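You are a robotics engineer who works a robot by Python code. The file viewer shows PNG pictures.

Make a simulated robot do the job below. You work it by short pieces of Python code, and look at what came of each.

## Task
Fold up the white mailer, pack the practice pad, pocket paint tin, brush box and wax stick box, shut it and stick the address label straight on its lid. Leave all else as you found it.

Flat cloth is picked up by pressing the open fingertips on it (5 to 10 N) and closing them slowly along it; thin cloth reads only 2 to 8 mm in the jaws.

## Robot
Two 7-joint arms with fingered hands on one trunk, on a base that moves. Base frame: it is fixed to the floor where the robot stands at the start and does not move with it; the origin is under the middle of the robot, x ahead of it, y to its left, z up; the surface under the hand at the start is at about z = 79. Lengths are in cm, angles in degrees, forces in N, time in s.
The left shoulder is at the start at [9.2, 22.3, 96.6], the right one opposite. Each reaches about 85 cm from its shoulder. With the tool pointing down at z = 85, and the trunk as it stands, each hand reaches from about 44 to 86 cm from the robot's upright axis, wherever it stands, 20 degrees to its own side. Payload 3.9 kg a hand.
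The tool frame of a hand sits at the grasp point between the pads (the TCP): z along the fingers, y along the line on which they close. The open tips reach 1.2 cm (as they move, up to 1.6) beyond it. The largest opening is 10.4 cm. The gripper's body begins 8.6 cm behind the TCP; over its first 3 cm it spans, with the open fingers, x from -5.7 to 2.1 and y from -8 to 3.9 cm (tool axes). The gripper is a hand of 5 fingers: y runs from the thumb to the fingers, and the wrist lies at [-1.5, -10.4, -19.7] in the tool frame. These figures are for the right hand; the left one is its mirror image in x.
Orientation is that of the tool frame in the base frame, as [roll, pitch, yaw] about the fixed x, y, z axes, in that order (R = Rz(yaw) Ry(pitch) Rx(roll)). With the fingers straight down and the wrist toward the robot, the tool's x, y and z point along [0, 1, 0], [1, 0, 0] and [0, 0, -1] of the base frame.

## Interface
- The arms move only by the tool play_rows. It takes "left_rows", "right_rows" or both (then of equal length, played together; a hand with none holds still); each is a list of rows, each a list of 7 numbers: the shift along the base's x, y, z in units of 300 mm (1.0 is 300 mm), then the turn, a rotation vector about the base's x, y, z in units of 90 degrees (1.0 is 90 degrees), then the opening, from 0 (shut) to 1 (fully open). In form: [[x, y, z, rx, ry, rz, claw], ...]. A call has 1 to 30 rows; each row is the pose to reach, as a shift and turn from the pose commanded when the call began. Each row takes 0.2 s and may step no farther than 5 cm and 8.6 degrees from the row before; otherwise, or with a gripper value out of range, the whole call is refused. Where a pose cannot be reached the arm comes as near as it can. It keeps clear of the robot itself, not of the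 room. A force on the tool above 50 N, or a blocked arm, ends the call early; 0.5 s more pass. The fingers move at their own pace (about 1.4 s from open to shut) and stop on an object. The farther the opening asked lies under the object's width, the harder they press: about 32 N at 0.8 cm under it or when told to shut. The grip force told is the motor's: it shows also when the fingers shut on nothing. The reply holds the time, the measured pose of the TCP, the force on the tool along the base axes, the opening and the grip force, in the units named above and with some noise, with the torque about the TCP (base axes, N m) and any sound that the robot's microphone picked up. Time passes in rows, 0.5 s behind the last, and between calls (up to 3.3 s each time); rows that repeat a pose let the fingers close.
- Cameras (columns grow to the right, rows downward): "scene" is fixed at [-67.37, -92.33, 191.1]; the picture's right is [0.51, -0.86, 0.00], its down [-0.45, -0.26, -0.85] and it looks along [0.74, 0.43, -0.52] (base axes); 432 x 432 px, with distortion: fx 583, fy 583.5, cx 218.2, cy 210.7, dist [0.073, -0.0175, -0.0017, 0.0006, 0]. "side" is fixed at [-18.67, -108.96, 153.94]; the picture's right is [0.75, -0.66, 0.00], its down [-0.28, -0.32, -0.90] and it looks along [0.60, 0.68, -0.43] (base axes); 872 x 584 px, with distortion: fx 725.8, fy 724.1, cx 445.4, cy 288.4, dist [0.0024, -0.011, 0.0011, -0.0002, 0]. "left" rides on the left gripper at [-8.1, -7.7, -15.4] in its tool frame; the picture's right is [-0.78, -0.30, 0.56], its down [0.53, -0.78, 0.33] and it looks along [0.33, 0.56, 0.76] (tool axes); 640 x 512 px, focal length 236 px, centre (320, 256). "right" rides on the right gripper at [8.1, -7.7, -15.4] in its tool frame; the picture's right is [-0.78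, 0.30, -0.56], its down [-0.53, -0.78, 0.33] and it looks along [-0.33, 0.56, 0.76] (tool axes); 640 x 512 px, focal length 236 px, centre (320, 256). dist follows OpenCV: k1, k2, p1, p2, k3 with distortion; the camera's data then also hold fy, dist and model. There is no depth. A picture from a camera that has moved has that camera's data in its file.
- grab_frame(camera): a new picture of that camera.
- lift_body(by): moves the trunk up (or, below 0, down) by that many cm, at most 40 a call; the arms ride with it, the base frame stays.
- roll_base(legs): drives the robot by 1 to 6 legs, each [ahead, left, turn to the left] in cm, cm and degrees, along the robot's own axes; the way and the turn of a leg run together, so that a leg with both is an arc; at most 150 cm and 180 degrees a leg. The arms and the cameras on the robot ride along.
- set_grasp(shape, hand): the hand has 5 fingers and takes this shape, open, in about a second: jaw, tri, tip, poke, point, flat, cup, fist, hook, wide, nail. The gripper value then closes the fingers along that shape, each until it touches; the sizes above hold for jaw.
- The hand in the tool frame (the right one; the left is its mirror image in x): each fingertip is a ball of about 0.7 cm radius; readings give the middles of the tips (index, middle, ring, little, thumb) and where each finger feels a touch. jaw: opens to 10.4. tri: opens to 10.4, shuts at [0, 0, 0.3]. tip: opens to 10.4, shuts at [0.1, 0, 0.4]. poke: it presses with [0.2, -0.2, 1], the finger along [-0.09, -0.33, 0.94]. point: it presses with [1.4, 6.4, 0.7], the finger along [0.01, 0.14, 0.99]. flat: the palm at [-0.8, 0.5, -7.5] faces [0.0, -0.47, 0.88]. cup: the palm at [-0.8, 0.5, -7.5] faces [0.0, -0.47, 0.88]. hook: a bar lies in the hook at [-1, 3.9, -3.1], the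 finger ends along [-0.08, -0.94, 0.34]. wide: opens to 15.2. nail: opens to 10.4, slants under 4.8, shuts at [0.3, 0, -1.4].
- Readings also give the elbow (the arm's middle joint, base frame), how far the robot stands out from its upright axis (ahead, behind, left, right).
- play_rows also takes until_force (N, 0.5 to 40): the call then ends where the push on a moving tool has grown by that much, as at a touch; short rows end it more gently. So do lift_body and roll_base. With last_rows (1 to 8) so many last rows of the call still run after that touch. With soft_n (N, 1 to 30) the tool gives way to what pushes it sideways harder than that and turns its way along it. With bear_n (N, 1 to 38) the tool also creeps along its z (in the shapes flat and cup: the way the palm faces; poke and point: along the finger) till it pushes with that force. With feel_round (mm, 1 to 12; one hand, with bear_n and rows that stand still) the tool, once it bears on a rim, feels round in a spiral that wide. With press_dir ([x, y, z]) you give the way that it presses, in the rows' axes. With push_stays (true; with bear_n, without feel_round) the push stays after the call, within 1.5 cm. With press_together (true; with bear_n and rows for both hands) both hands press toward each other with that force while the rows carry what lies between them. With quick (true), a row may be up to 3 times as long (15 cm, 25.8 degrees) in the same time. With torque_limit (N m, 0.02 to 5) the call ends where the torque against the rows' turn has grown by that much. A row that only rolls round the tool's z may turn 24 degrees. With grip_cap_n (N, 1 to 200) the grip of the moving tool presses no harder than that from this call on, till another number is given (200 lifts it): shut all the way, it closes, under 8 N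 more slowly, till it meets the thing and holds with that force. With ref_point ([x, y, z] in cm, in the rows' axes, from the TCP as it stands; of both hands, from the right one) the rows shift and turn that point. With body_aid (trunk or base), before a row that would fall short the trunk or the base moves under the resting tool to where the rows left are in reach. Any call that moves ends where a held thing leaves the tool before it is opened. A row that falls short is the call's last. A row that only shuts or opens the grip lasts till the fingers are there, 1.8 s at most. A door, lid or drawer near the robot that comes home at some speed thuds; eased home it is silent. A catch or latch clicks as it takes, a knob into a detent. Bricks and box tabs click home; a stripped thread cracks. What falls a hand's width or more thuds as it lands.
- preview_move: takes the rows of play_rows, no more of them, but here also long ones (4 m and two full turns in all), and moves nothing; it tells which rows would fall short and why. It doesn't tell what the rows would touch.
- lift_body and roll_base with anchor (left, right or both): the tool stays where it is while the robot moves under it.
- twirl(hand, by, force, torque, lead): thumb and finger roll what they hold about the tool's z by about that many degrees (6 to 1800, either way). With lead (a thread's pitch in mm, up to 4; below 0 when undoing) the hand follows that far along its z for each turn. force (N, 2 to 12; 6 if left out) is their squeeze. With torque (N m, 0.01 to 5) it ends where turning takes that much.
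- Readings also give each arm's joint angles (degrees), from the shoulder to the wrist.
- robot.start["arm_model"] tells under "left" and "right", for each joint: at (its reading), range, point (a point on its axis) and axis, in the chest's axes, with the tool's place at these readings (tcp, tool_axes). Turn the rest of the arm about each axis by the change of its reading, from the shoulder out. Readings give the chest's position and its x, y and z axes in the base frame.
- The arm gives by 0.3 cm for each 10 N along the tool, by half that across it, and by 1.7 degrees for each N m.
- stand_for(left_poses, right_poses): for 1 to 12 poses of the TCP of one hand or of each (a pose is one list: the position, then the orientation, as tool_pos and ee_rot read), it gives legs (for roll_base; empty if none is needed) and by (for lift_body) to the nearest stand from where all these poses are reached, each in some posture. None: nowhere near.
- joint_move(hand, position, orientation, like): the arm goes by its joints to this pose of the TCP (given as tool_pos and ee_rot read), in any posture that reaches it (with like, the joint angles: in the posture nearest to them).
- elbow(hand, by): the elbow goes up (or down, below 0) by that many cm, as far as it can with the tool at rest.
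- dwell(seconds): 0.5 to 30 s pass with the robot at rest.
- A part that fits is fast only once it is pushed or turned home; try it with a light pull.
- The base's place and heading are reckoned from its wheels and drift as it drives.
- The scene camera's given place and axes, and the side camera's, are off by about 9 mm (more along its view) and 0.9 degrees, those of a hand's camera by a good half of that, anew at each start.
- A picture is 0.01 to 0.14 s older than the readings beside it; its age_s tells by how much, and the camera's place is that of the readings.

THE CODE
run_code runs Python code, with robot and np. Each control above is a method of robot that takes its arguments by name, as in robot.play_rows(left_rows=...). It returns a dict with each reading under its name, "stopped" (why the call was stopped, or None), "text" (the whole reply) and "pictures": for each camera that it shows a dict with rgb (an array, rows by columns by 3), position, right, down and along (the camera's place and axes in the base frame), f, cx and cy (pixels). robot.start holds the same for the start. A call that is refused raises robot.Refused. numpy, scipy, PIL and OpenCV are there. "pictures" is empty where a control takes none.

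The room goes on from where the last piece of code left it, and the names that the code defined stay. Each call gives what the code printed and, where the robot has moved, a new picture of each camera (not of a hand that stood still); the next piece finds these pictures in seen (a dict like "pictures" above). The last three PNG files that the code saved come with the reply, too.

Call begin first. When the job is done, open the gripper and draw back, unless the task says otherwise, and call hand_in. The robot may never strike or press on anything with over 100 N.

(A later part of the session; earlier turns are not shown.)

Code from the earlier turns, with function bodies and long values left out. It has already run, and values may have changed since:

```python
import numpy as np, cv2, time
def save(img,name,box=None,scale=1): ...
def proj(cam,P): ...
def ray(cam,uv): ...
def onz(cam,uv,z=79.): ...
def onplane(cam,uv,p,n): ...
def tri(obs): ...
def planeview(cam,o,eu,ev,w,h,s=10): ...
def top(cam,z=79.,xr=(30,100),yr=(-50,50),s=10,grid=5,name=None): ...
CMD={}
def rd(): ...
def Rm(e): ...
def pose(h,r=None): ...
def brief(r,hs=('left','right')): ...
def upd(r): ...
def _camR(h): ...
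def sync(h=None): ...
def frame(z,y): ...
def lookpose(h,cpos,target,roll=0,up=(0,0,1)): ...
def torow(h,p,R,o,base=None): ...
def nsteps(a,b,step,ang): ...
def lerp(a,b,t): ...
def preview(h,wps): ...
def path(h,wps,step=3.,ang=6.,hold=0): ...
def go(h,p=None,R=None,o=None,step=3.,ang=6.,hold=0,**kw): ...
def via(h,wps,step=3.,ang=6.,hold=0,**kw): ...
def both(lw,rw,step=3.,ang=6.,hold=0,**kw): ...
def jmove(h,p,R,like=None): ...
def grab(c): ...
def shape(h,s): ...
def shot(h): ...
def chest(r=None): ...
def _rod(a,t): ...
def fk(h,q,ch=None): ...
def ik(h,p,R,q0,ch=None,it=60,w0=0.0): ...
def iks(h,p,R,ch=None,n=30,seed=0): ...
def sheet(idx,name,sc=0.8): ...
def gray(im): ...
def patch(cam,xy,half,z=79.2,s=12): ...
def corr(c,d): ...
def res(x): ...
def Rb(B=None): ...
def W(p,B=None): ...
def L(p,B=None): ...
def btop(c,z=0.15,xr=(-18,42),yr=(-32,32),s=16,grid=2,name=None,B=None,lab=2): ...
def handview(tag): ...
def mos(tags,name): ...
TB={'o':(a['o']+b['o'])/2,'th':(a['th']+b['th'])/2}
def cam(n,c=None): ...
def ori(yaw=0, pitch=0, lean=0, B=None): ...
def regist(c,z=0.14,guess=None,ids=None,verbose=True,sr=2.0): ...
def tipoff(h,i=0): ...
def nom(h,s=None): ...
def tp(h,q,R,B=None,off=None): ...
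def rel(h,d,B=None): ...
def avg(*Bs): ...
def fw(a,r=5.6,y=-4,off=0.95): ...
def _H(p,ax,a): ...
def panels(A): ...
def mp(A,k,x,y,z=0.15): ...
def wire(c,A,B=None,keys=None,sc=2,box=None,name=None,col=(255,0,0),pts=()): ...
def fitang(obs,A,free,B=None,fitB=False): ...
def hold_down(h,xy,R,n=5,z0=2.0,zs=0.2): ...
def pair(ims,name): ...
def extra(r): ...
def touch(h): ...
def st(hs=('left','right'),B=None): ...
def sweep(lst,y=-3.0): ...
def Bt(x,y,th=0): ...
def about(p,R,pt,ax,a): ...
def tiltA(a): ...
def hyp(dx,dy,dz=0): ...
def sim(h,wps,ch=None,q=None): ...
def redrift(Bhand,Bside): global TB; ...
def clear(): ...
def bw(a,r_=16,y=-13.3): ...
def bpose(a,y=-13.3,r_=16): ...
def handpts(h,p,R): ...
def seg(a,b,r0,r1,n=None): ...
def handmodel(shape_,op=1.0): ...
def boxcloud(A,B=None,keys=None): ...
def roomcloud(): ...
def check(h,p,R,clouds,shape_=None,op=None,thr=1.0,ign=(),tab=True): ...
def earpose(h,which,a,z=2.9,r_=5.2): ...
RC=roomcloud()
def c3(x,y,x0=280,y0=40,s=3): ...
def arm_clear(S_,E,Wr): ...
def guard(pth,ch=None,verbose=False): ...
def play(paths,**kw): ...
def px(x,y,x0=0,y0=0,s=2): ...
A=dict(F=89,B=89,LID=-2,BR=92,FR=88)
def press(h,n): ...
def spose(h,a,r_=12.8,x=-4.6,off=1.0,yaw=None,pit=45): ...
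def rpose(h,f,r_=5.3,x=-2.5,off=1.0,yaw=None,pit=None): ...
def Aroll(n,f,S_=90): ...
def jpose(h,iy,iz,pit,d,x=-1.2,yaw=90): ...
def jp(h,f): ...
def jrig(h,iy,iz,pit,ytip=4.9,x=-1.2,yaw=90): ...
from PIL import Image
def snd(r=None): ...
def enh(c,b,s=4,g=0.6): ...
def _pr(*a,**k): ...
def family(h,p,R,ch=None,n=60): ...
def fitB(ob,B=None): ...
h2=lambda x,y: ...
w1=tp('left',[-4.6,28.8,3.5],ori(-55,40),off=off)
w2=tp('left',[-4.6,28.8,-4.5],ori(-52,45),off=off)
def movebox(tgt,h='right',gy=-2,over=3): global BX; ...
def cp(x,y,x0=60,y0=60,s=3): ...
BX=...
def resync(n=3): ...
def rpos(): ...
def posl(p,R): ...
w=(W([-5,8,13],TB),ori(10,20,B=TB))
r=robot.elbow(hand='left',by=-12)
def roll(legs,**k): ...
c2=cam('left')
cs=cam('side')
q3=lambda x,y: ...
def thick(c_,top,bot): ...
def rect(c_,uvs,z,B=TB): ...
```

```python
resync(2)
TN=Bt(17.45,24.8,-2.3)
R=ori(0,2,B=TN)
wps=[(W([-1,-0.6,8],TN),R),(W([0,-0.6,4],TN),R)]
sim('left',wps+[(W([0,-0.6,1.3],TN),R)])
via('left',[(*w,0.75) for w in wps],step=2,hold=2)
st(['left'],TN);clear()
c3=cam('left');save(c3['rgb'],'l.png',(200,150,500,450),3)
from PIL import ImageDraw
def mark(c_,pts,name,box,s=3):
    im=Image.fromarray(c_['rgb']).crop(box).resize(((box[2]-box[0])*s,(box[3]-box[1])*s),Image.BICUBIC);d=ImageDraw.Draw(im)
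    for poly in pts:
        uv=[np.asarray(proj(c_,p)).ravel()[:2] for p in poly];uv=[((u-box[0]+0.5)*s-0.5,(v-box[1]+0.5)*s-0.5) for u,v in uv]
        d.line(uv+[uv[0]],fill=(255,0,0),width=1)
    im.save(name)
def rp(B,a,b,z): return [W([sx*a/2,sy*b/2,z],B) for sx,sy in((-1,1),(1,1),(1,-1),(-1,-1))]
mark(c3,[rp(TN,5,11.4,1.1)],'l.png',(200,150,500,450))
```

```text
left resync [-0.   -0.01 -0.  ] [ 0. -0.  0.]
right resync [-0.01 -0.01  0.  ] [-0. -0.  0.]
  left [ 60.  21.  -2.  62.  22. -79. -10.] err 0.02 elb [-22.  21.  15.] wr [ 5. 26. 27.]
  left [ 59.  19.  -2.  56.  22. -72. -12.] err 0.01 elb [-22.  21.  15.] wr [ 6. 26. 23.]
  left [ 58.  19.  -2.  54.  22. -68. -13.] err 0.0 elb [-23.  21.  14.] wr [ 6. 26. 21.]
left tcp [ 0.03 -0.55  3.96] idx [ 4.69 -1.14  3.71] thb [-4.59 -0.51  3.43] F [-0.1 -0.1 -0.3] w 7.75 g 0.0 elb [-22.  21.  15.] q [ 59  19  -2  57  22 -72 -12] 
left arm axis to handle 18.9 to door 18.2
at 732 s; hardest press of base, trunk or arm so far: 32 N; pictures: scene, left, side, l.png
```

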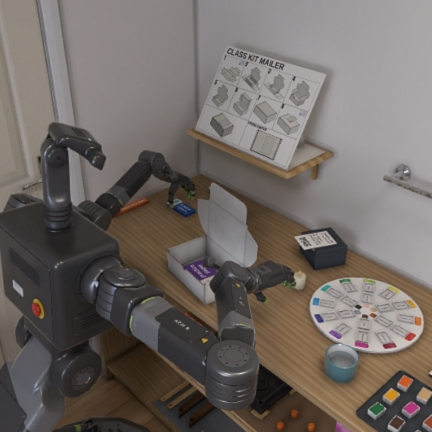

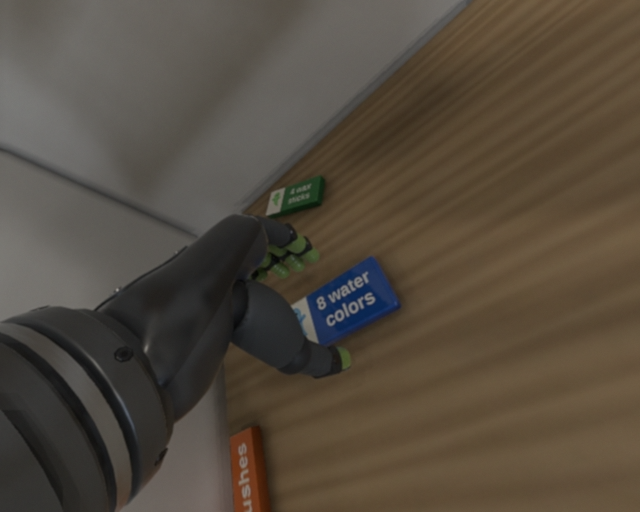

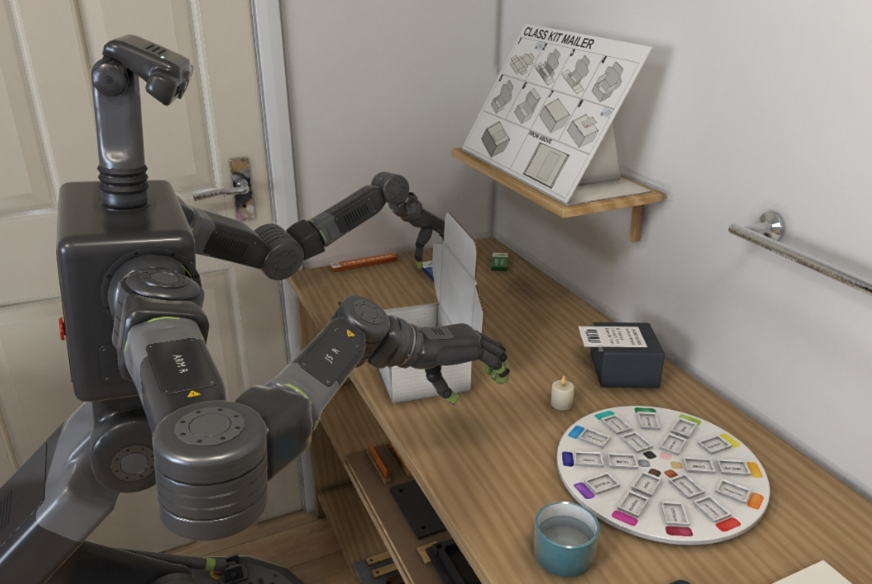

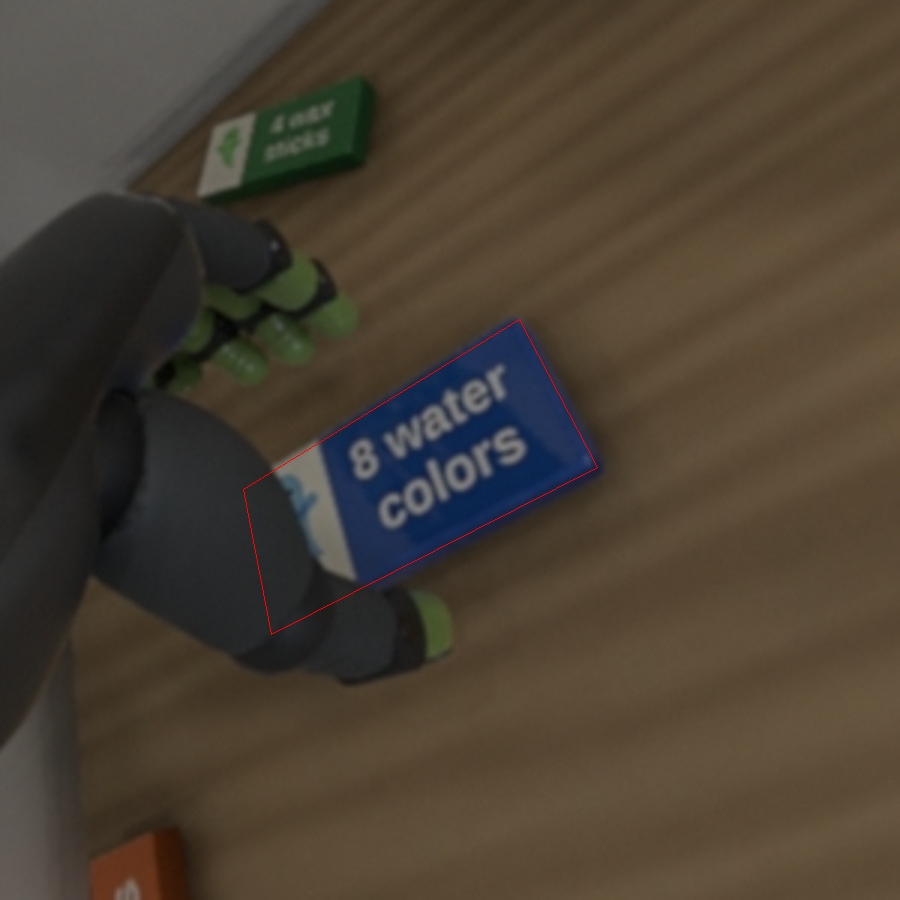

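```python
def pick(h,B,dy,R,cap=10,lift=4,zt=0.6,dx=0):
    go(h,W([dx,dy,1.9],B),R,step=0.8)
    go(h,W([dx,dy,zt],B),R,step=0.15,until_force=2.0)
    st([h],B)
    p=CMD[h][0]+[0,0,0.05]
    go(h,p,R,o=0.0,hold=9,grip_cap_n=cap);st([h],B)
    go(h,p+[0,0,lift],R,step=0.6,hold=2);st([h],B)
pick('left',TN,-0.6,ori(0,0,B=TN),dx=0.1)
c4=cam('left')
t=lambda x,y:cp(x,y,200,150,3)
rect(c3,[t(198,194),t(213,126),t(363,76),t(358,153)],1.2)
print(thick(c3,t(358,153),t(363,165)),thick(c3,t(165,828),t(178,828)))
print(L(onz(c3,t(153,833),80.3),TB),L(onz(c3,t(92,860),80.3),TB),L(onz(c3,t(178,828),79),TB))
```

```text
left tcp [ 0.21 -0.44  1.04] idx [ 4.86 -1.03  0.65] thb [-4.42 -0.4   0.64] F [ 0.3 -0.1  1. ] w 7.75 g 0.0 elb [-22.  21.  15.] q [ 59  19  -2  52  22 -69 -13] touch: [-, [0.77, 4.67, 1.18], -, -, -]
STOPPED: stopped in row 8 (left hand): the force on the tool changed by as much as was asked; the commanded pose now li
left tcp [ 0.21 -0.46  1.06] idx [ 3.18 -1.06  0.71] thb [-3.08 -0.53  0.77] F [ 0.1 -0.1  0.9] w 4.76 g 10.8 elb [-22.  21.  15.] q [ 59  19  -2  51  22 -70 -13] touch: [[-0.62, 2.59, 0.48], [1.14, 2.41, 0.43], [2.84, 2.41, -0.04], -, [0.03, -2.78, 0.31]]
left tcp [ 0.01 -0.36  5.12] idx [ 2.98 -0.96  4.76] thb [-3.28 -0.43  4.83] F [-0.   0.1 -1. ] w 4.7 g 9.7 elb [-21.  21.  16.] q [ 62  20  -2  54  22 -75 -12] touch: [[-0.55, 2.44, 0.42], [1.13, 2.39, 0.36], [2.84, 2.38, 0.01], -, [0.0, -2.65, 0.3]]
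[[35.14, 29.04], [38.61, 27.17], [33.78, 19.5], [30.17, 21.18]] c [34.43 24.22  1.2 ] e1 3.95 -26.7 e2 9.19 57.8
(np.float64(0.65), np.float64(0.21)) (np.float64(0.55), np.float64(0.08))
[11.6  36.46  1.3 ] [11.68 39.29  1.3 ] [11.63 36.76  0.  ]
at 739 s; hardest press of base, trunk or arm so far: 32 N; pictures: scene, left, side
```

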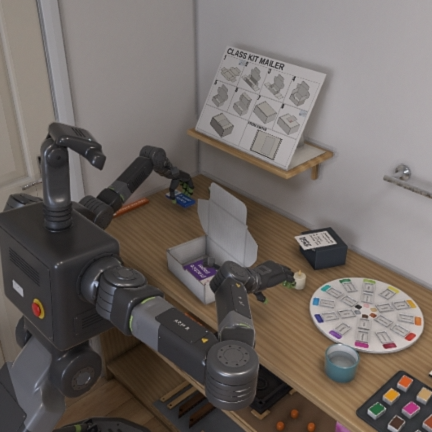

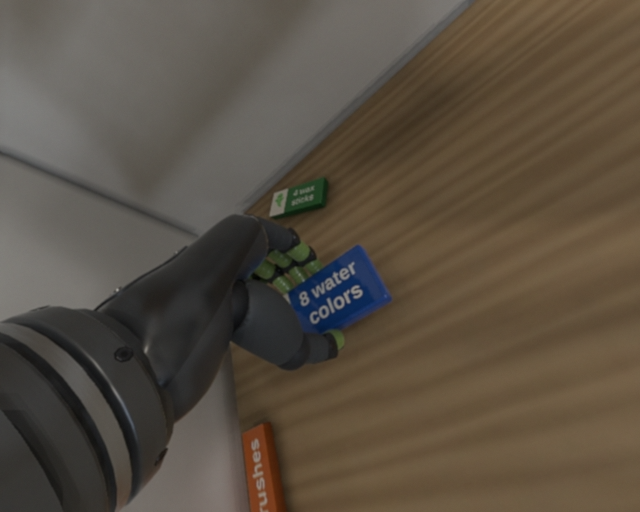

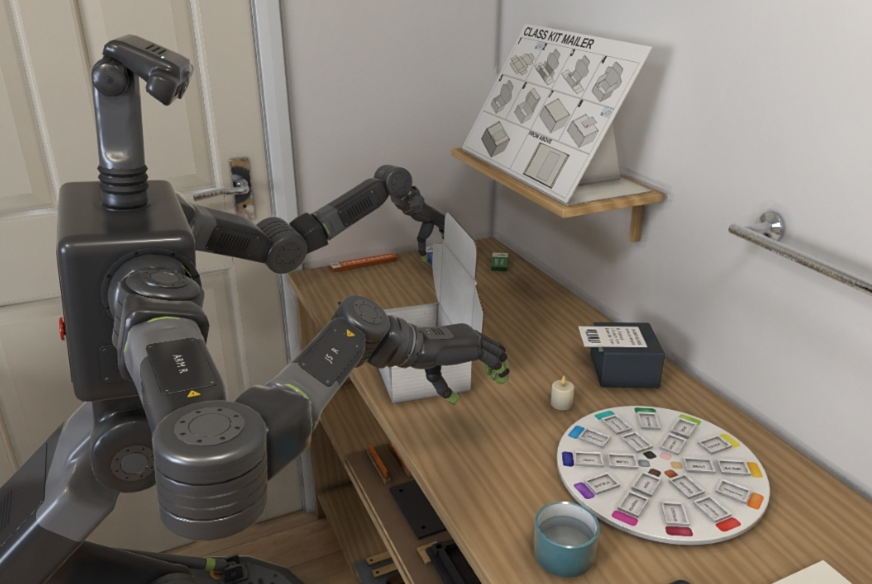

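```python
def tabclear(h):
    q,e,P=ik(h,*pose(h),rd()[h+'_joint angles']);P=L(P,TB)
    pts=np.vstack([np.linspace(P[1],P[3],10),np.linspace(P[3],P[5],10)])
    d=np.hypot(np.maximum(-15.5-pts[:,0],0),np.maximum(pts[:,2],0));print(h,'arm axis to table',d.min().round(1))
wps=[(W([6,20,11],TB),ori(-4,0,B=TB)),(W([-2,22,11],BX),ori(0,0)),(W([-1,10,11],BX),ori(0,0)),(W([0,-0.6,11],BX),ori(0,0))]
sim('left',wps+[(W([0.8,-0.6,2],BX),ori(0,0))])
print(preview('left',wps+[(W([0.8,-0.6,2],BX),ori(0,0))])['text'][:200])
```

```text
left [  47.   21.    1.   95.   24. -100.   -2.] err 0.0 elb [-26.  22.  10.] wr [-4. 22. 31.]
  left [  38.   15.   -5.  119.   21. -111.    8.] err 0.01 elb [-29.  18.   6.] wr [-13.  12.  31.]
  left [  41.    4.  -22.  118.    9. -114.   18.] err 0.0 elb [-27.  11.   6.] wr [-14.   0.  31.]
  left [  45.   -7.  -34.  110.   -0. -113.   27.] err 0.0 elb [-27.   5.   7.] wr [-14. -10.  31.]
  left [ 35.  -3. -37. 106.  -2. -98.  29.] err 0.02 elb [-31.   7.   4.] wr [-13. -10.  22.]
every row is in reach
left fingertips at the last pose, as now bent (base frame): [[59.4, -19.2, 80.7], [60.2, -17.7, 80.7], [60.8, -16.1, 81.1], [62.7, -15.3, 82.2], [54.0, -16.0, 80.8]]
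every row is in reach
left fingertips at the last pose, as now bent (base frame): [[59.4, -19.2, 80.7], [60.2, -17.7, 80.7], [60.8, -16.1, 81.1], [62.7, -15.3, 82.2], [54.0, -16.0, 80.8]]
at 739 s; hardest press of base, trunk or arm so far: 32 N; pictures: scene, side
```

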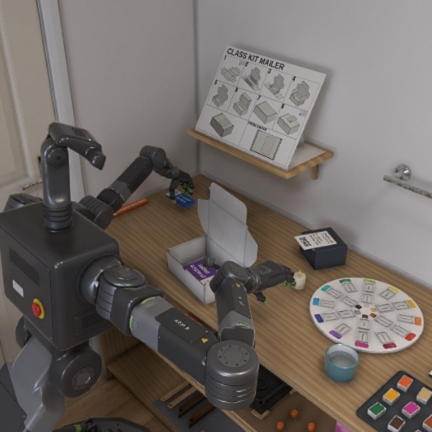

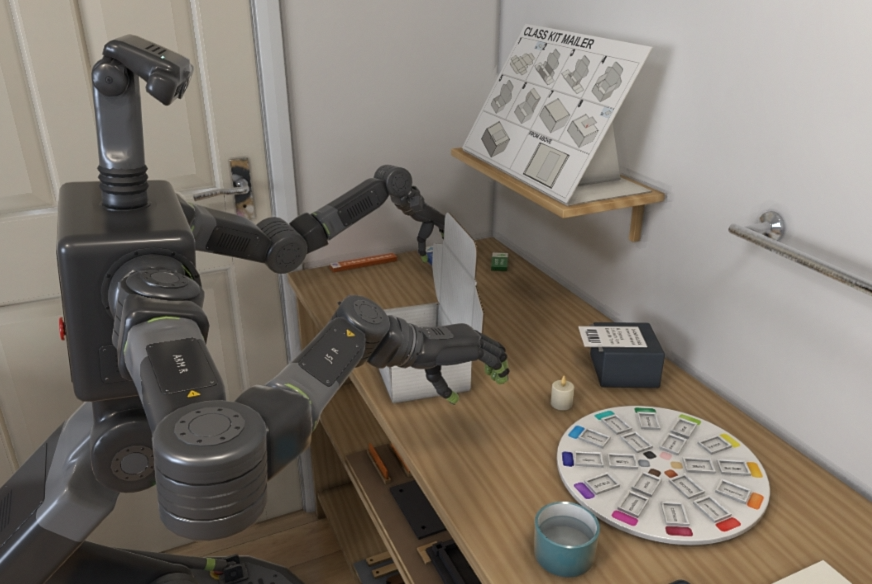

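```python
def tobox(h='left',z=11.5,dy=-0.6):
    for w in [(W([6,19,z],TB),ori(-4,10,B=TB)),(W([-2,22,z],BX),ori(0,12)),(W([-1.5,10,z],BX),ori(0,10)),(W([-0.5,dy,z],BX),ori(0,8))]:
        go(h,*w,step=2);clear();tabclear(h)
tobox()
st(['left'],BX)
c=cam('left');wire(c,A,BX,name='w.png',sc=2,keys=['F','B','IL','IR','TL','TR','LID'])
```

```text
left arm axis to handle 18.0 to door 22.8
left arm axis to table 15.0
left arm axis to handle 23.5 to door 26.2
left arm axis to table 16.6
left arm axis to handle 25.8 to door 28.4
left arm axis to table 14.7
left arm axis to handle 25.6 to door 29.9
left arm axis to table 13.8
left tcp [-0.47 -0.53 11.57] idx [ 2.46 -1.16 11.56] thb [-3.65 -0.66 10.8 ] F [-0.5 -0.6 -1.6] w 4.69 g 9.5 elb [-22.  15.  12.] q [  57   11  -53  117   16 -106   53] touch: [[-0.56, 2.53, 0.42], [1.1, 2.32, 0.44], [2.67, 2.38, -0.02], -, [-0.06, -2.76, 0.36]]
at 747 s; hardest press of base, trunk or arm so far: 32 N; pictures: scene, left, side, w.png
```

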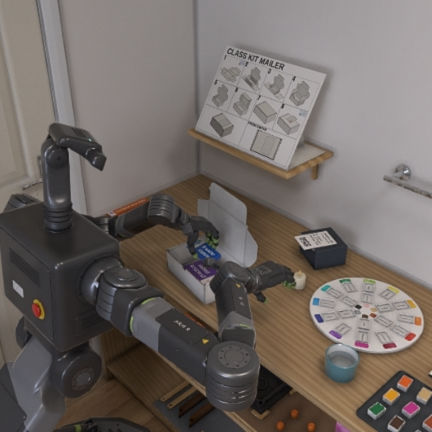

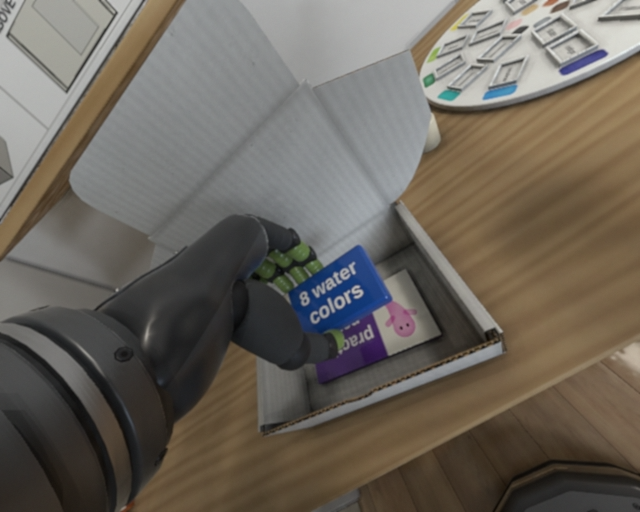

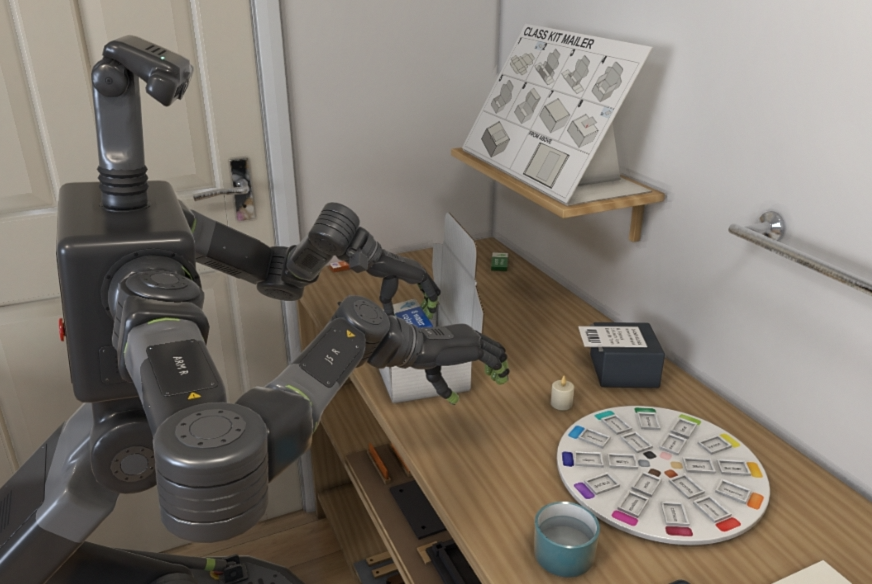

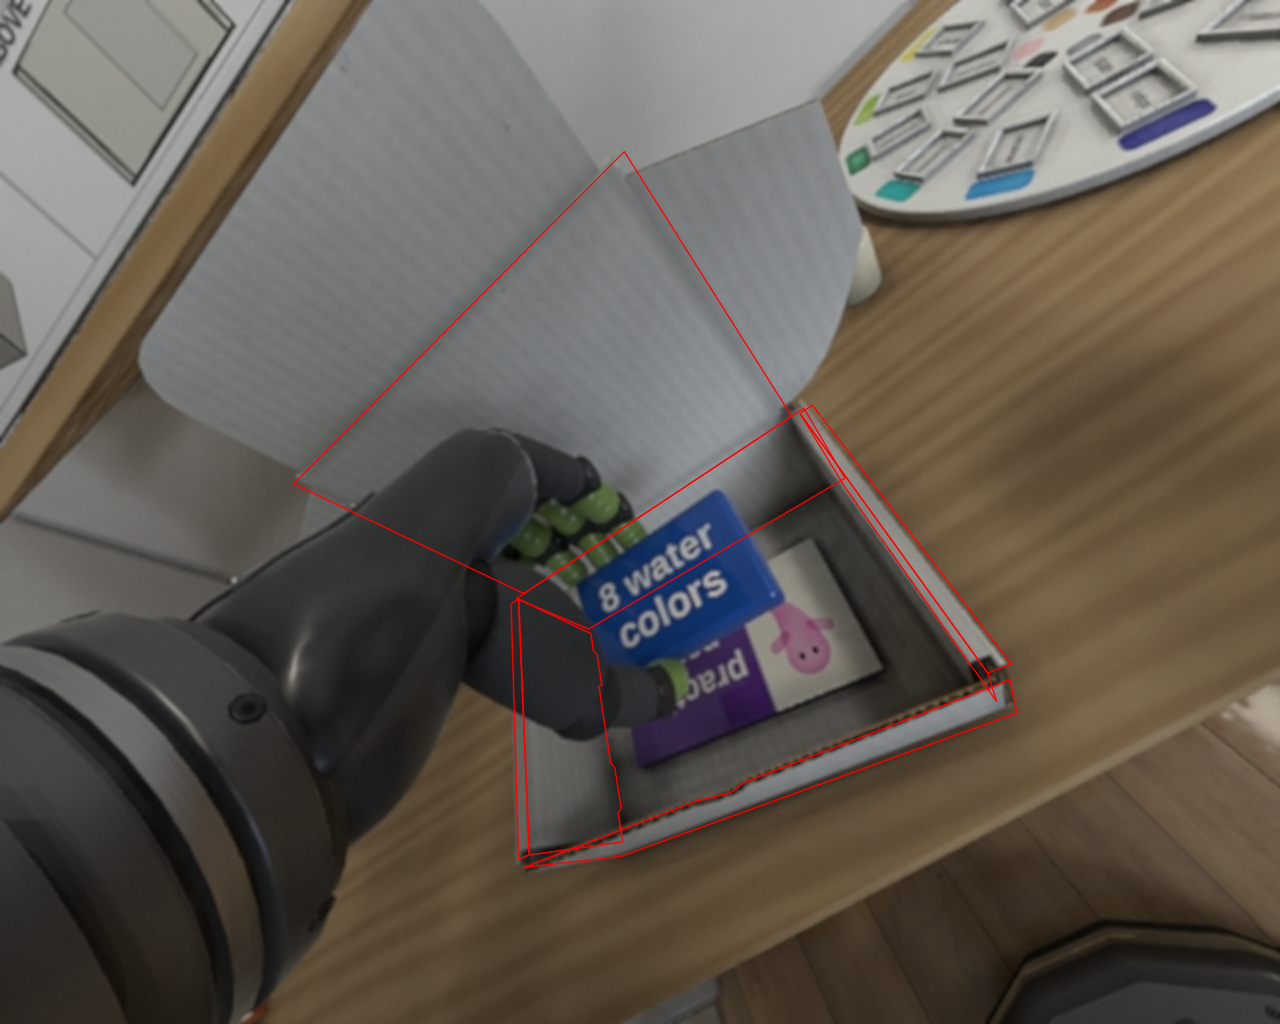

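```python
def place(h,x,y,zc,o,yaw=0):
    R=ori(yaw,0)
    go(h,W([x,y,zc+4],BX),ori(yaw,2),step=1.2)
    go(h,W([x,y,zc+1],BX),R,step=0.7,hold=1);tabclear(h)
    go(h,W([x,y,zc-0.7],BX),R,step=0.15,until_force=2.0);st([h],BX)
    p=CMD[h][0]+[0,0,0.1]
    go(h,p,R,o=o,hold=4);st([h],BX)
    go(h,p+[0,0,3.5],R,step=0.7)
    go(h,W([x-1.5,y,12],BX),ori(yaw,10),step=1.5);st([h],BX)
print(check('left',W([1.1,-0.5,2],BX),ori(0,0),boxcloud(A),op=0.6,thr=1.2,ign=('base',),tab=False))
place('left',1.1,-0.5,2.0,0.6)
c=cam('left');save(c['rgb'],'l.png',(200,150,560,480),3)
```

```text
['itip-B 0.9', 'idx-B 0.4', 'idx-LID 0.9', 'oth-B 0.4', 'oth-LID 0.5']
left arm axis to table 13.4
left tcp [ 0.96 -0.65  2.43] idx [ 3.86 -1.29  2.01] thb [-2.42 -0.7   2.12] F [ 0.5 -0.4  0.1] w 4.69 g 9.9 elb [-23.  16.  10.] q [ 53  13 -58 106  19 -96  54] touch: [[-0.76, 2.65, 0.46], [1.14, 2.37, 0.42], [2.66, 2.35, 0.0], -, [0.01, -2.77, 0.38]]
STOPPED: stopped in row 7 (left hand): the force on the tool changed by as much as was asked; the commanded pose now li
left tcp [ 1.05 -0.5   2.7 ] idx [ 4.89 -1.14  2.37] thb [-2.84 -0.54  2.36] F [-0.2 -0.2  0.2] w 6.13 g 0.0 elb [-23.  16.  11.] q [ 54  13 -58 106  19 -96  54] 
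left tcp [-0.44 -0.44 12.04] idx [ 3.4  -1.08 12.36] thb [-4.22 -0.47 11.05] F [ 0.4 -0.6 -0.2] w 6.13 g 0.1 elb [-21.  16.  14.] q [  61   14  -57  118   19 -104   57]
at 757 s; hardest press of base, trunk or arm so far: 32 N; pictures: scene, left, side, l.png
```

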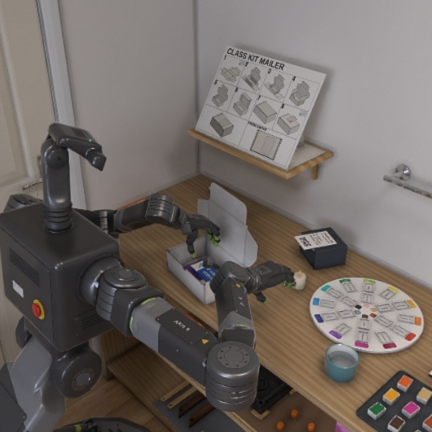

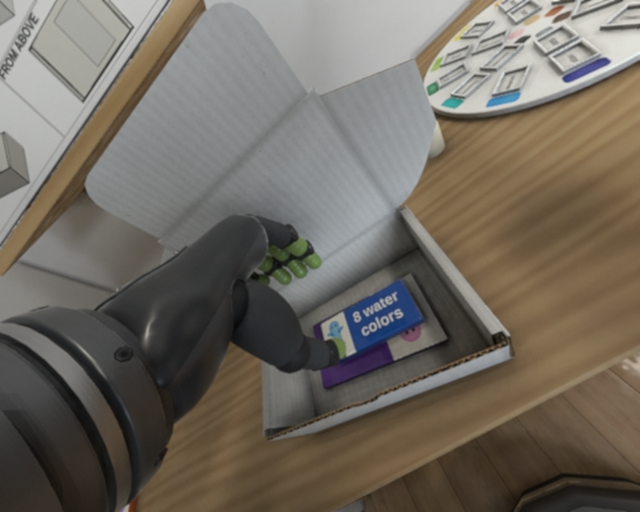

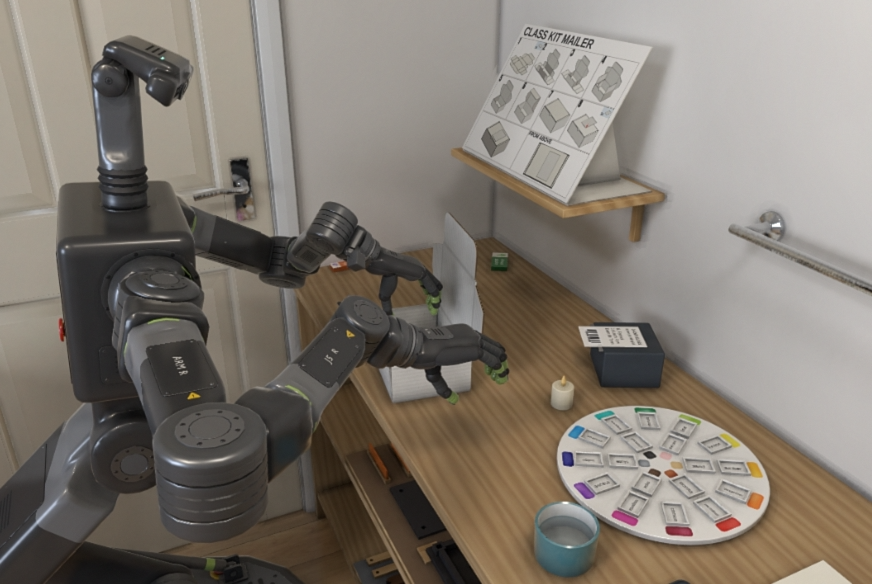

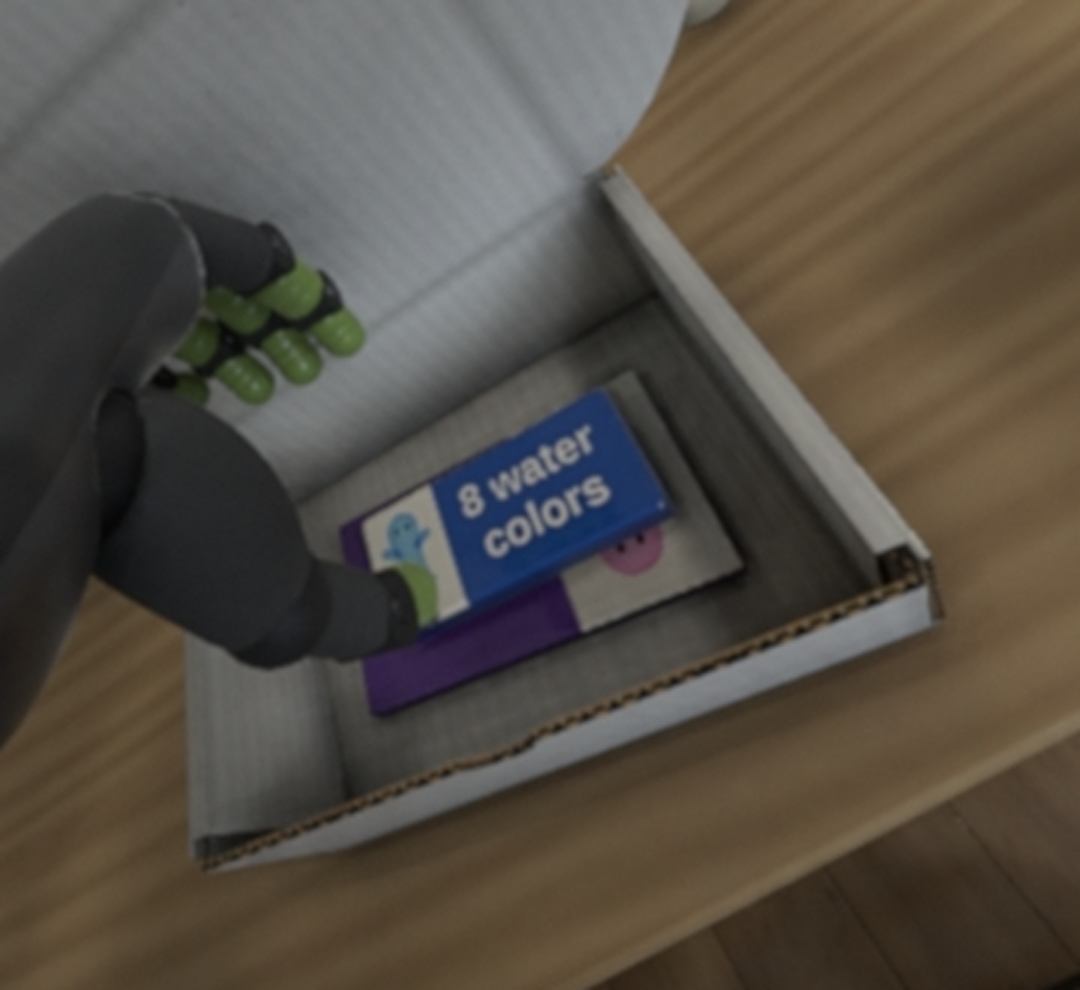

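```python
print([L(onz(c3,t(*u),79),TB)[:2] for u in [(75,650),(85,850)]])
s6=lambda x,y:cp(x,y,310,230,6)
print([L(onz(cs,s6(*u),79),TB)[:2] for u in [(0,234),(100,215),(600,122),(1090,45)]])
print('brush bottom',[L(onz(cs,s6(*u),79),TB)[:2] for u in [(137,252),(522,182)]],'top',[L(onz(cs,s6(*u),80.3),TB)[:2] for u in [(135,232),(120,202),(500,137),(522,160)]])
print(L(RC['wallL'],TB).min(0),L(RC['wallL'],TB).max(0))
from scipy.spatial import cKDTree
def wallgap(h,p,R,shape_,op=1):
    M=handmodel(shape_,op);best={}
    for pk,S_ in M.items():
        c_=S_[:,:3].copy()
        if h=='left':c_[:,0]*=-1
        t_=L(p+R.apply(c_),TB);best[pk]=(round((t_[:,1]+S_[:,3]).max(),1),round((t_[:,2]-S_[:,3]).min(),1))
    return best
for yaw in (45,60,75,90):
    for pit in (5,15,25):
        for lean in (0,15):
            R=ori(yaw,pit,lean,B=TB);p,_=tp('left',[3,40.4,0.9],R,B=TB,off=tipoff('left'))
            g=wallgap('left',p,R,'point');S=iks('left',p,R,n=8)
            print(yaw,pit,lean,'maxY',max(v[0] for v in g.values()),'minz other',min(v[1] for k,v in g.items() if k not in('itip','idx')),[(round(s[0]),s[1].round(0).astype(int).tolist(),L(s[2],TB).round(0).tolist()) for s in S[:1]])
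```

```text
[array([19.  , 41.14]), array([12.28, 41.25])]
[array([-10.02,  40.75]), array([-5.68, 40.91]), array([17.32, 41.58]), array([41.43, 40.75])]
brush bottom [array([-5.38, 36.64]), array([11.73, 36.81])] top [array([-5.64, 35.79]), array([-5.3 , 38.99]), array([11.59, 38.94]), array([11.53, 36.2 ])]
[-50.  42.   0.] [41.5 44.5 49.5]
45 5 0 maxY 43.8 minz other 2.9 [(48, [76, 73, -87, 96, 39, -65, 85], [-37.0, 41.0, 28.0])]
45 5 15 maxY 43.0 minz other 2.7 [(31, [62, 63, -66, 91, 31, -84, 70], [-34.0, 38.0, 23.0])]
45 15 0 maxY 43.4 minz other 2.1 [(38, [19, 39, 1, 100, 1, -77, 48], [-41.0, 30.0, 7.0])]
45 15 15 maxY 42.6 minz other 2.4 [(39, [86, 66, -105, 97, 27, -76, 89], [-33.0, 39.0, 28.0])]
45 25 0 maxY 42.9 minz other 1.3 [(42, [14, 31, 5, 102, -13, -67, 48], [-43.0, 27.0, 4.0])]
45 25 15 maxY 42.2 minz other 1.7 [(40, [18, 32, -3, 100, -19, -75, 42], [-40.0, 27.0, 5.0])]
60 5 0 maxY 42.9 minz other 2.9 [(29, [96, 65, -112, 92, -135, 72, -77], [-33.0, 39.0, 31.0])]
60 5 15 maxY 42.8 minz other 2.7 [(31, [93, 57, -108, 84, 48, -84, 92], [-29.0, 36.0, 30.0])]
60 15 0 maxY 42.8 minz other 2.1 [(32, [27, 18, 10, 96, -24, -83, 43], [-35.0, 20.0, 3.0])]
60 15 15 maxY 42.6 minz other 2.4 [(29, [35, 6, 16, 89, -43, -82, 26], [-31.0, 14.0, 4.0])]
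60 25 0 maxY 42.6 minz other 1.3 [(35, [23, 12, 12, 97, -36, -72, 45], [-37.0, 17.0, 1.0])]
60 25 15 maxY 42.4 minz other 1.7 [(36, [27, 13, 7, 92, -42, -78, 37], [-35.0, 18.0, 2.0])]
75 5 0 maxY 43.3 minz other 2.9 [(24, [103, 55, -123, 85, -125, 78, -64], [-28.0, 36.0, 33.0])]
75 5 15 maxY 43.2 minz other 2.7 [(23, [51, 0, 27, 72, -59, -89, 33], [-24.0, 11.0, 10.0])]
75 15 0 maxY 43.1 minz other 2.1 [(26, [37, 3, 20, 87, -48, -82, 45], [-30.0, 12.0, 4.0])]
75 15 15 maxY 43.1 minz other 2.4 [(25, [42, 6, 13, 77, -53, -90, 41], [-27.0, 14.0, 6.0])]
75 25 0 maxY 42.9 minz other 1.3 [(21, [34, -2, 21, 87, -60, -71, 50], [-31.0, 9.0, 3.0])]
75 25 15 maxY 42.9 minz other 1.7 [(25, [37, 2, 14, 79, -62, -81, 44], [-30.0, 12.0, 5.0])]
90 5 0 maxY 43.5 minz other 2.9 [(20, [52, -3, 33, 74, -61, -87, 51], [-24.0, 9.0, 10.0])]
90 5 15 maxY 43.5 minz other 2.7 [(21, [61, -2, 37, 57, -74, -90, 49], [-20.0, 10.0, 14.0])]
90 15 0 maxY 43.4 minz other 2.1 [(16, [49, -7, 33, 74, -71, -79, 56], [-25.0, 7.0, 9.0])]
90 15 15 maxY 43.4 minz other 2.4 [(22, [54, -1, 27, 60, -73, -89, 53], [-23.0, 10.0, 11.0])]
90 25 0 maxY 43.2 minz other 1.3 [(13, [47, -10, 33, 72, -83, -72, 64], [-26.0, 6.0, 8.0])]
90 25 15 maxY 43.2 minz other 1.7 [(19, [50, -4, 27, 62, -82, -83, 57], [-24.0, 9.0, 9.0])]
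at 757 s; hardest press of base, trunk or arm so far: 32 N; pictures: none, as the robot has not moved
```

```python
POFF={'left':np.array([-1.35,6.3,0.0]),'right':np.array([1.35,6.3,0.0])}
for yaw in (45,60,70):
    for pit in (8,18):
        for lean in (0,12):
            R=ori(yaw,pit,lean,B=TB);p,_=tp('left',[3,40.1,0.9],R,B=TB,off=POFF['left'])
            g=wallgap('left',p,R,'point');q,e,P=ik('left',p,R,[30,18,10,96,-24,-83,43])
            print(yaw,pit,lean,{k:v for k,v in g.items() if k in('itip','idx','oth','body')},q.round(0),round(e,2),L(P[3],TB).round(0),L(P[5],TB).round(0))
print(g)
```

```text
45 8 0 {'itip': (np.float64(40.8), np.float64(0.2)), 'idx': (np.float64(40.7), np.float64(1.8)), 'oth': (np.float64(42.2), np.float64(2.0))} [ 22.  22.  16. 103.  -4. -84.  28.] 0.0 [-38.  23.   3.] [-13.  28.  18.]
45 8 12 {'itip': (np.float64(40.8), np.float64(0.2)), 'idx': (np.float64(40.4), np.float64(1.7)), 'oth': (np.float64(41.6), np.float64(2.5))} [ 25.  23.   9. 101. -13. -90.  25.] 0.02 [-37.  23.   4.] [-10.  26.  18.]
45 18 0 {'itip': (np.float64(40.8), np.float64(0.2)), 'idx': (np.float64(40.5), np.float64(1.7)), 'oth': (np.float64(41.8), np.float64(0.8))} [ 15.  21.  14. 106. -11. -73.  34.] 0.0 [-42.  22.   2.] [-15.  27.  14.]
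45 18 12 {'itip': (np.float64(40.8), np.float64(0.2)), 'idx': (np.float64(40.2), np.float64(1.6)), 'oth': (np.float64(41.4), np.float64(1.3))} [ 18.  23.   7. 104. -18. -79.  31.] 0.01 [-40.  23.   2.] [-13.  25.  15.]
60 8 0 {'itip': (np.float64(40.8), np.float64(0.2)), 'idx': (np.float64(40.6), np.float64(1.8)), 'oth': (np.float64(40.3), np.float64(2.0))} [ 27.  16.  12.  99. -20. -90.  39.] 0.0 [-35.  20.   3.] [-9. 25. 18.]
60 8 12 {'itip': (np.float64(40.8), np.float64(0.2)), 'idx': (np.float64(40.4), np.float64(1.7)), 'oth': (np.float64(39.9), np.float64(2.5))} [ 32.  18.   6.  93. -26. -97.  36.] 0.02 [-33.  20.   4.] [-6. 23. 18.]
60 18 0 {'itip': (np.float64(40.8), np.float64(0.2)), 'idx': (np.float64(40.3), np.float64(1.7)), 'oth': (np.float64(39.9), np.float64(0.8))} [ 22.  16.   9. 101. -28. -82.  46.] 0.01 [-38.  19.   2.] [-10.  22.  14.]
60 18 12 {'itip': (np.float64(40.8), np.float64(0.2)), 'idx': (np.float64(40.2), np.float64(1.6)), 'oth': (np.float64(39.6), np.float64(1.3))} [ 26.  17.   3.  96. -33. -88.  41.] 0.01 [-36.  20.   3.] [-8. 21. 15.]
70 8 0 {'itip': (np.float64(40.8), np.float64(0.2)), 'idx': (np.float64(40.5), np.float64(1.8)), 'oth': (np.float64(39.1), np.float64(2.0))} [ 32.  13.  10.  94. -29. -94.  47.] 0.01 [-32.  18.   4.] [-6. 23. 18.]
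70 8 12 {'itip': (np.float64(40.8), np.float64(0.2)), 'idx': (np.float64(40.4), np.float64(1.7)), 'oth': (np.float64(38.8), np.float64(2.5))} [  37.   14.    5.   86.  -34. -100.   43.] 0.0 [-30.  18.   5.] [-3. 22. 18.]
70 18 0 {'itip': (np.float64(40.8), np.float64(0.2)), 'idx': (np.float64(40.3), np.float64(1.7)), 'oth': (np.float64(38.6), np.float64(0.8))} [ 27.  12.   6.  95. -37. -87.  53.] 0.02 [-35.  17.   2.] [-7. 20. 14.]
70 18 12 {'itip': (np.float64(40.8), np.float64(0.2)), 'idx': (np.float64(40.2), np.float64(1.6)), 'oth': (np.float64(38.4), np.float64(1.3))} [ 32.  14.   1.  89. -40. -94.  47.] 0.0 [-33.  18.   4.] [-5. 19. 15.]
{'itip': (np.float64(40.8), np.float64(0.2)), 'idx': (np.float64(40.2), np.float64(1.6)), 'oth': (np.float64(38.4), np.float64(1.3)), 'thb': (np.float64(37.0), np.float64(1.4)), 'palm': (np.float64(36.7), np.float64(6.4)), 'wrist': (np.float64(28.3), np.float64(7.5)), 'cam': (np.float64(23.4), np.float64(7.4))}
at 757 s; hardest press of base, trunk or arm so far: 32 N; pictures: none, as the robot has not moved
```

```python
for w in [(W([-2,12,12.5],BX),ori(0,10)),(W([-2,22,12],BX),ori(10,10))]:
    go('left',*w,step=2)
shape('left','point')
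R=ori(62,7,B=TB)
w1=tp('left',[2,28,9],ori(35,8,B=TB),B=TB,off=POFF['left']);w2=tp('left',[0.6,38.5,5],R,B=TB,off=POFF['left'])
sim('left',[w1,w2])
via('left',[w1],step=2,ang=5);clear();tabclear('left');st(['left'],TB)
via('left',[w2],step=1.5,ang=4,hold=2);clear();tabclear('left');st(['left'],TB)
c5=cam('left');save(c5['rgb'],'l.png',(200,120,560,420),3)
```

```text
Traceback (most recent call last):
  File "code137", line 2, in <module>
    go('left',*w,step=2)
    ~~^^^^^^^^^^^^^^^^^^
  File "code62", line 22, in play
    if w[0]<GUARD['min']: raise RuntimeError('left arm could come within %.1f of door/handle at row %d'%w)
                          ^^^^^^^^^^^^^^^^^^^^^^^^^^^^^^^^^^^^^^^^^^^^^^^^^^^^^^^^^^^^^^^^^^^^^^^^^^^^^^^^
RuntimeError: left arm could come within 6.6 of door/handle at row 6
at 757 s; hardest press of base, trunk or arm so far: 32 N; pictures: none, as the robot has not moved
```

```python
def lowelbow(zmax=8,h='left'):
    z=L(rd()[h+'_elbow'],TB)[2]
    if z>zmax+1.5:
        r=robot.elbow(hand=h,by=-(z-zmax));upd(r);extra(r)
go('left',W([-1.5,4,12.5],BX),ori(0,16),step=2);lowelbow(8);st(['left'],TB)
go('left',W([-1.5,13,12],BX),ori(0,16),step=2);lowelbow(7);st(['left'],TB)
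go('left',W([0,14,10],TB),ori(5,14,B=TB),step=2);lowelbow(7);st(['left'],TB);clear();tabclear('left')
shape('left','point')
R=ori(62,7,B=TB)
w1=tp('left',[3,28,8],ori(35,8,B=TB),B=TB,off=POFF['left']);w2=tp('left',[0.6,38.5,5],R,B=TB,off=POFF['left'])
sim('left',[w1,w2])
via('left',[w1],step=2,ang=5);lowelbow(6);clear();tabclear('left');st(['left'],TB)
via('left',[w2],step=1.5,ang=4,hold=2);clear();tabclear('left');st(['left'],TB)
c5=cam('left');save(c5['rgb'],'l.png',(200,120,560,420),3)
```

```text
left tcp [-4.83 -8.47 12.54] idx [-1.19 -9.7  13.25] thb [-8.45 -7.93 11.17] F [-0.2 -0.3  0. ] w 6.13 g 0.0 elb [-26.  17.   8.] q [  46   14  -44  127    7 -103   43] 
left tcp [-3.5   0.42 12.12] idx [ 0.14 -0.81 12.83] thb [-7.11  0.96 10.75] F [-0.9 -1.1 -0.2] w 6.13 g 0.0 elb [-30.  24.   8.] q [ 41  27 -32 130  18 -95  37] 
Traceback (most recent call last):
  File "code138", line 7, in <module>
    go('left',W([0,14,10],TB),ori(5,14,B=TB),step=2);lowelbow(7);st(['left'],TB);clear();tabclear('left')
    ~~^^^^^^^^^^^^^^^^^^^^^^^^^^^^^^^^^^^^^^^^^^^^^^
  File "code62", line 22, in play
    if w[0]<GUARD['min']: raise RuntimeError('left arm could come within %.1f of door/handle at row %d'%w)
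                          ^^^^^^^^^^^^^^^^^^^^^^^^^^^^^^^^^^^^^^^^^^^^^^^^^^^^^^^^^^^^^^^^^^^^^^^^^^^^^^^^
RuntimeError: left arm could come within 4.4 of door/handle at row 7
at 760 s; hardest press of base, trunk or arm so far: 32 N; pictures: scene, left, side
```

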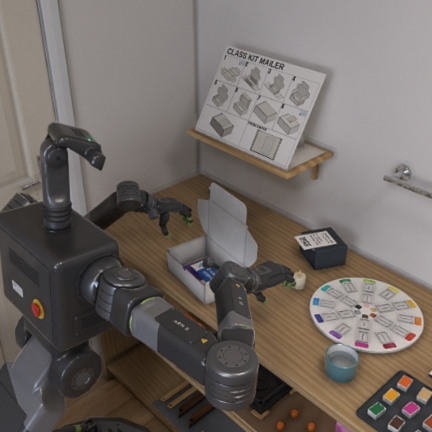

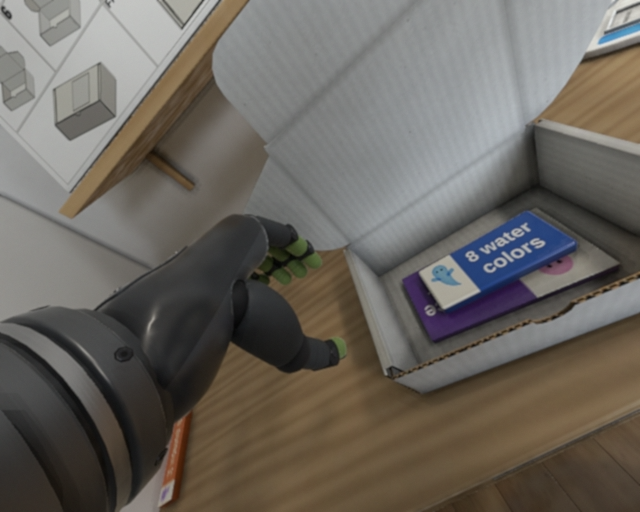

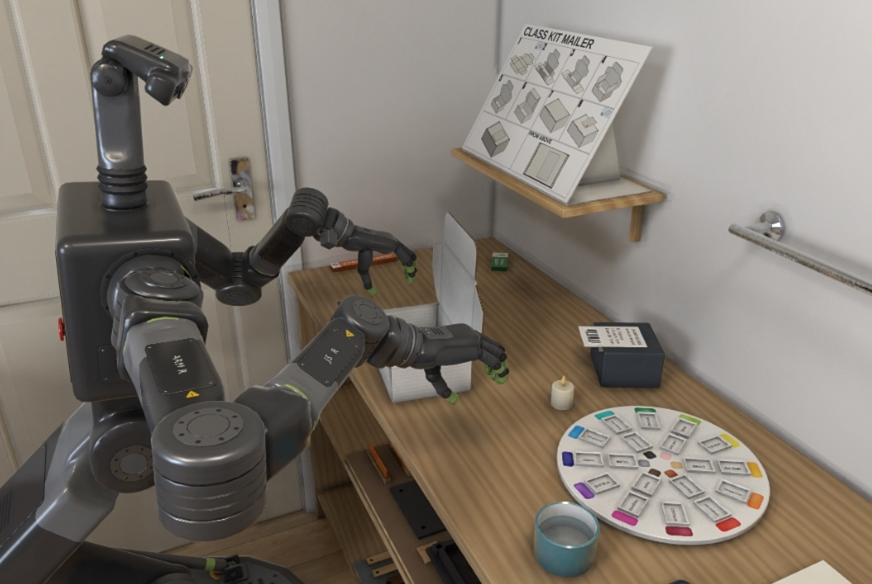

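```python
lowelbow(4);st(['left'],TB);tabclear('left')
w=(W([0,14,10],TB),ori(10,14,B=TB));sim('left',[w]);guard(path('left',[(*w,0.6)]) if False else [(*w,0.6)],verbose=True)
go('left',*w,step=2);lowelbow(5);st(['left'],TB);clear();tabclear('left')
shape('left','point')
R=ori(62,7,B=TB)
w1=tp('left',[3,28,8],ori(35,8,B=TB),B=TB,off=POFF['left']);w2=tp('left',[0.6,38.5,5],R,B=TB,off=POFF['left'])
sim('left',[w1,w2])
via('left',[w1],step=2,ang=5);lowelbow(6);clear();tabclear('left');st(['left'],TB)
via('left',[w2],step=1.5,ang=4,hold=2);clear();tabclear('left');st(['left'],TB)
c5=cam('left');save(c5['rgb'],'l.png',(200,120,560,420),3)
```

```text
left tcp [-3.5   0.48 12.09] idx [ 0.14 -0.74 12.8 ] thb [-7.12  1.01 10.72] F [-0.2 -0.4  0.1] w 6.13 g 0.1 elb [-31.  18.   4.] q [ 34  15 -21 130  11 -99  22] 
left arm axis to table 16.2
  left [ 30.  23.  -9. 123.   9. -95.  25.] err 0.0 elb [-34.  22.   5.] wr [-15.  13.  27.]
guard nominal 22.0 worst (np.float64(12.85185751002983), 0)
left tcp [ 0.01 14.06 10.02] idx [ 3.87 14.09 10.61] thb [-3.63 13.4   8.77] F [ 0.2 -0.4  0. ] w 6.13 g 0.0 elb [-34.  22.   5.] q [ 31  22  -8 123   9 -95  24] 
left arm axis to handle 21.9 to door 22.4
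left arm axis to table 16.9
  left [  26.   26.    1.  119.    1. -101.   33.] err 0.0 elb [-36.  24.   5.] wr [-14.  19.  25.]
  left [  28.   25.    5.  107.  -13. -104.   47.] err 0.0 elb [-35.  24.   5.] wr [-11.  23.  23.]
left arm axis to handle 18.0 to door 20.5
left arm axis to table 17.6
left tcp [-2.94 25.67  7.05] idx [ 2.84 28.06  7.94] thb [ 0.25 25.77 10.19] F [-0.2  0.8 -0.3] w 0.02 g 0.1 elb [-36.  24.   5.] q [  26   25    2  119    1 -102   33] 
left arm axis to handle 16.8 to door 20.9
left arm axis to table 15.4
left tcp [-3.44 33.76  4.21] idx [ 0.65 38.51  4.96] thb [-0.59 35.34  7.28] F [-0.1  0.2 -0.5] w 0.02 g 0.1 elb [-35.  24.   5.] q [  28   24    5  107  -13 -104   46]
at 769 s; hardest press of base, trunk or arm so far: 32 N; pictures: scene, left, side, l.png
```

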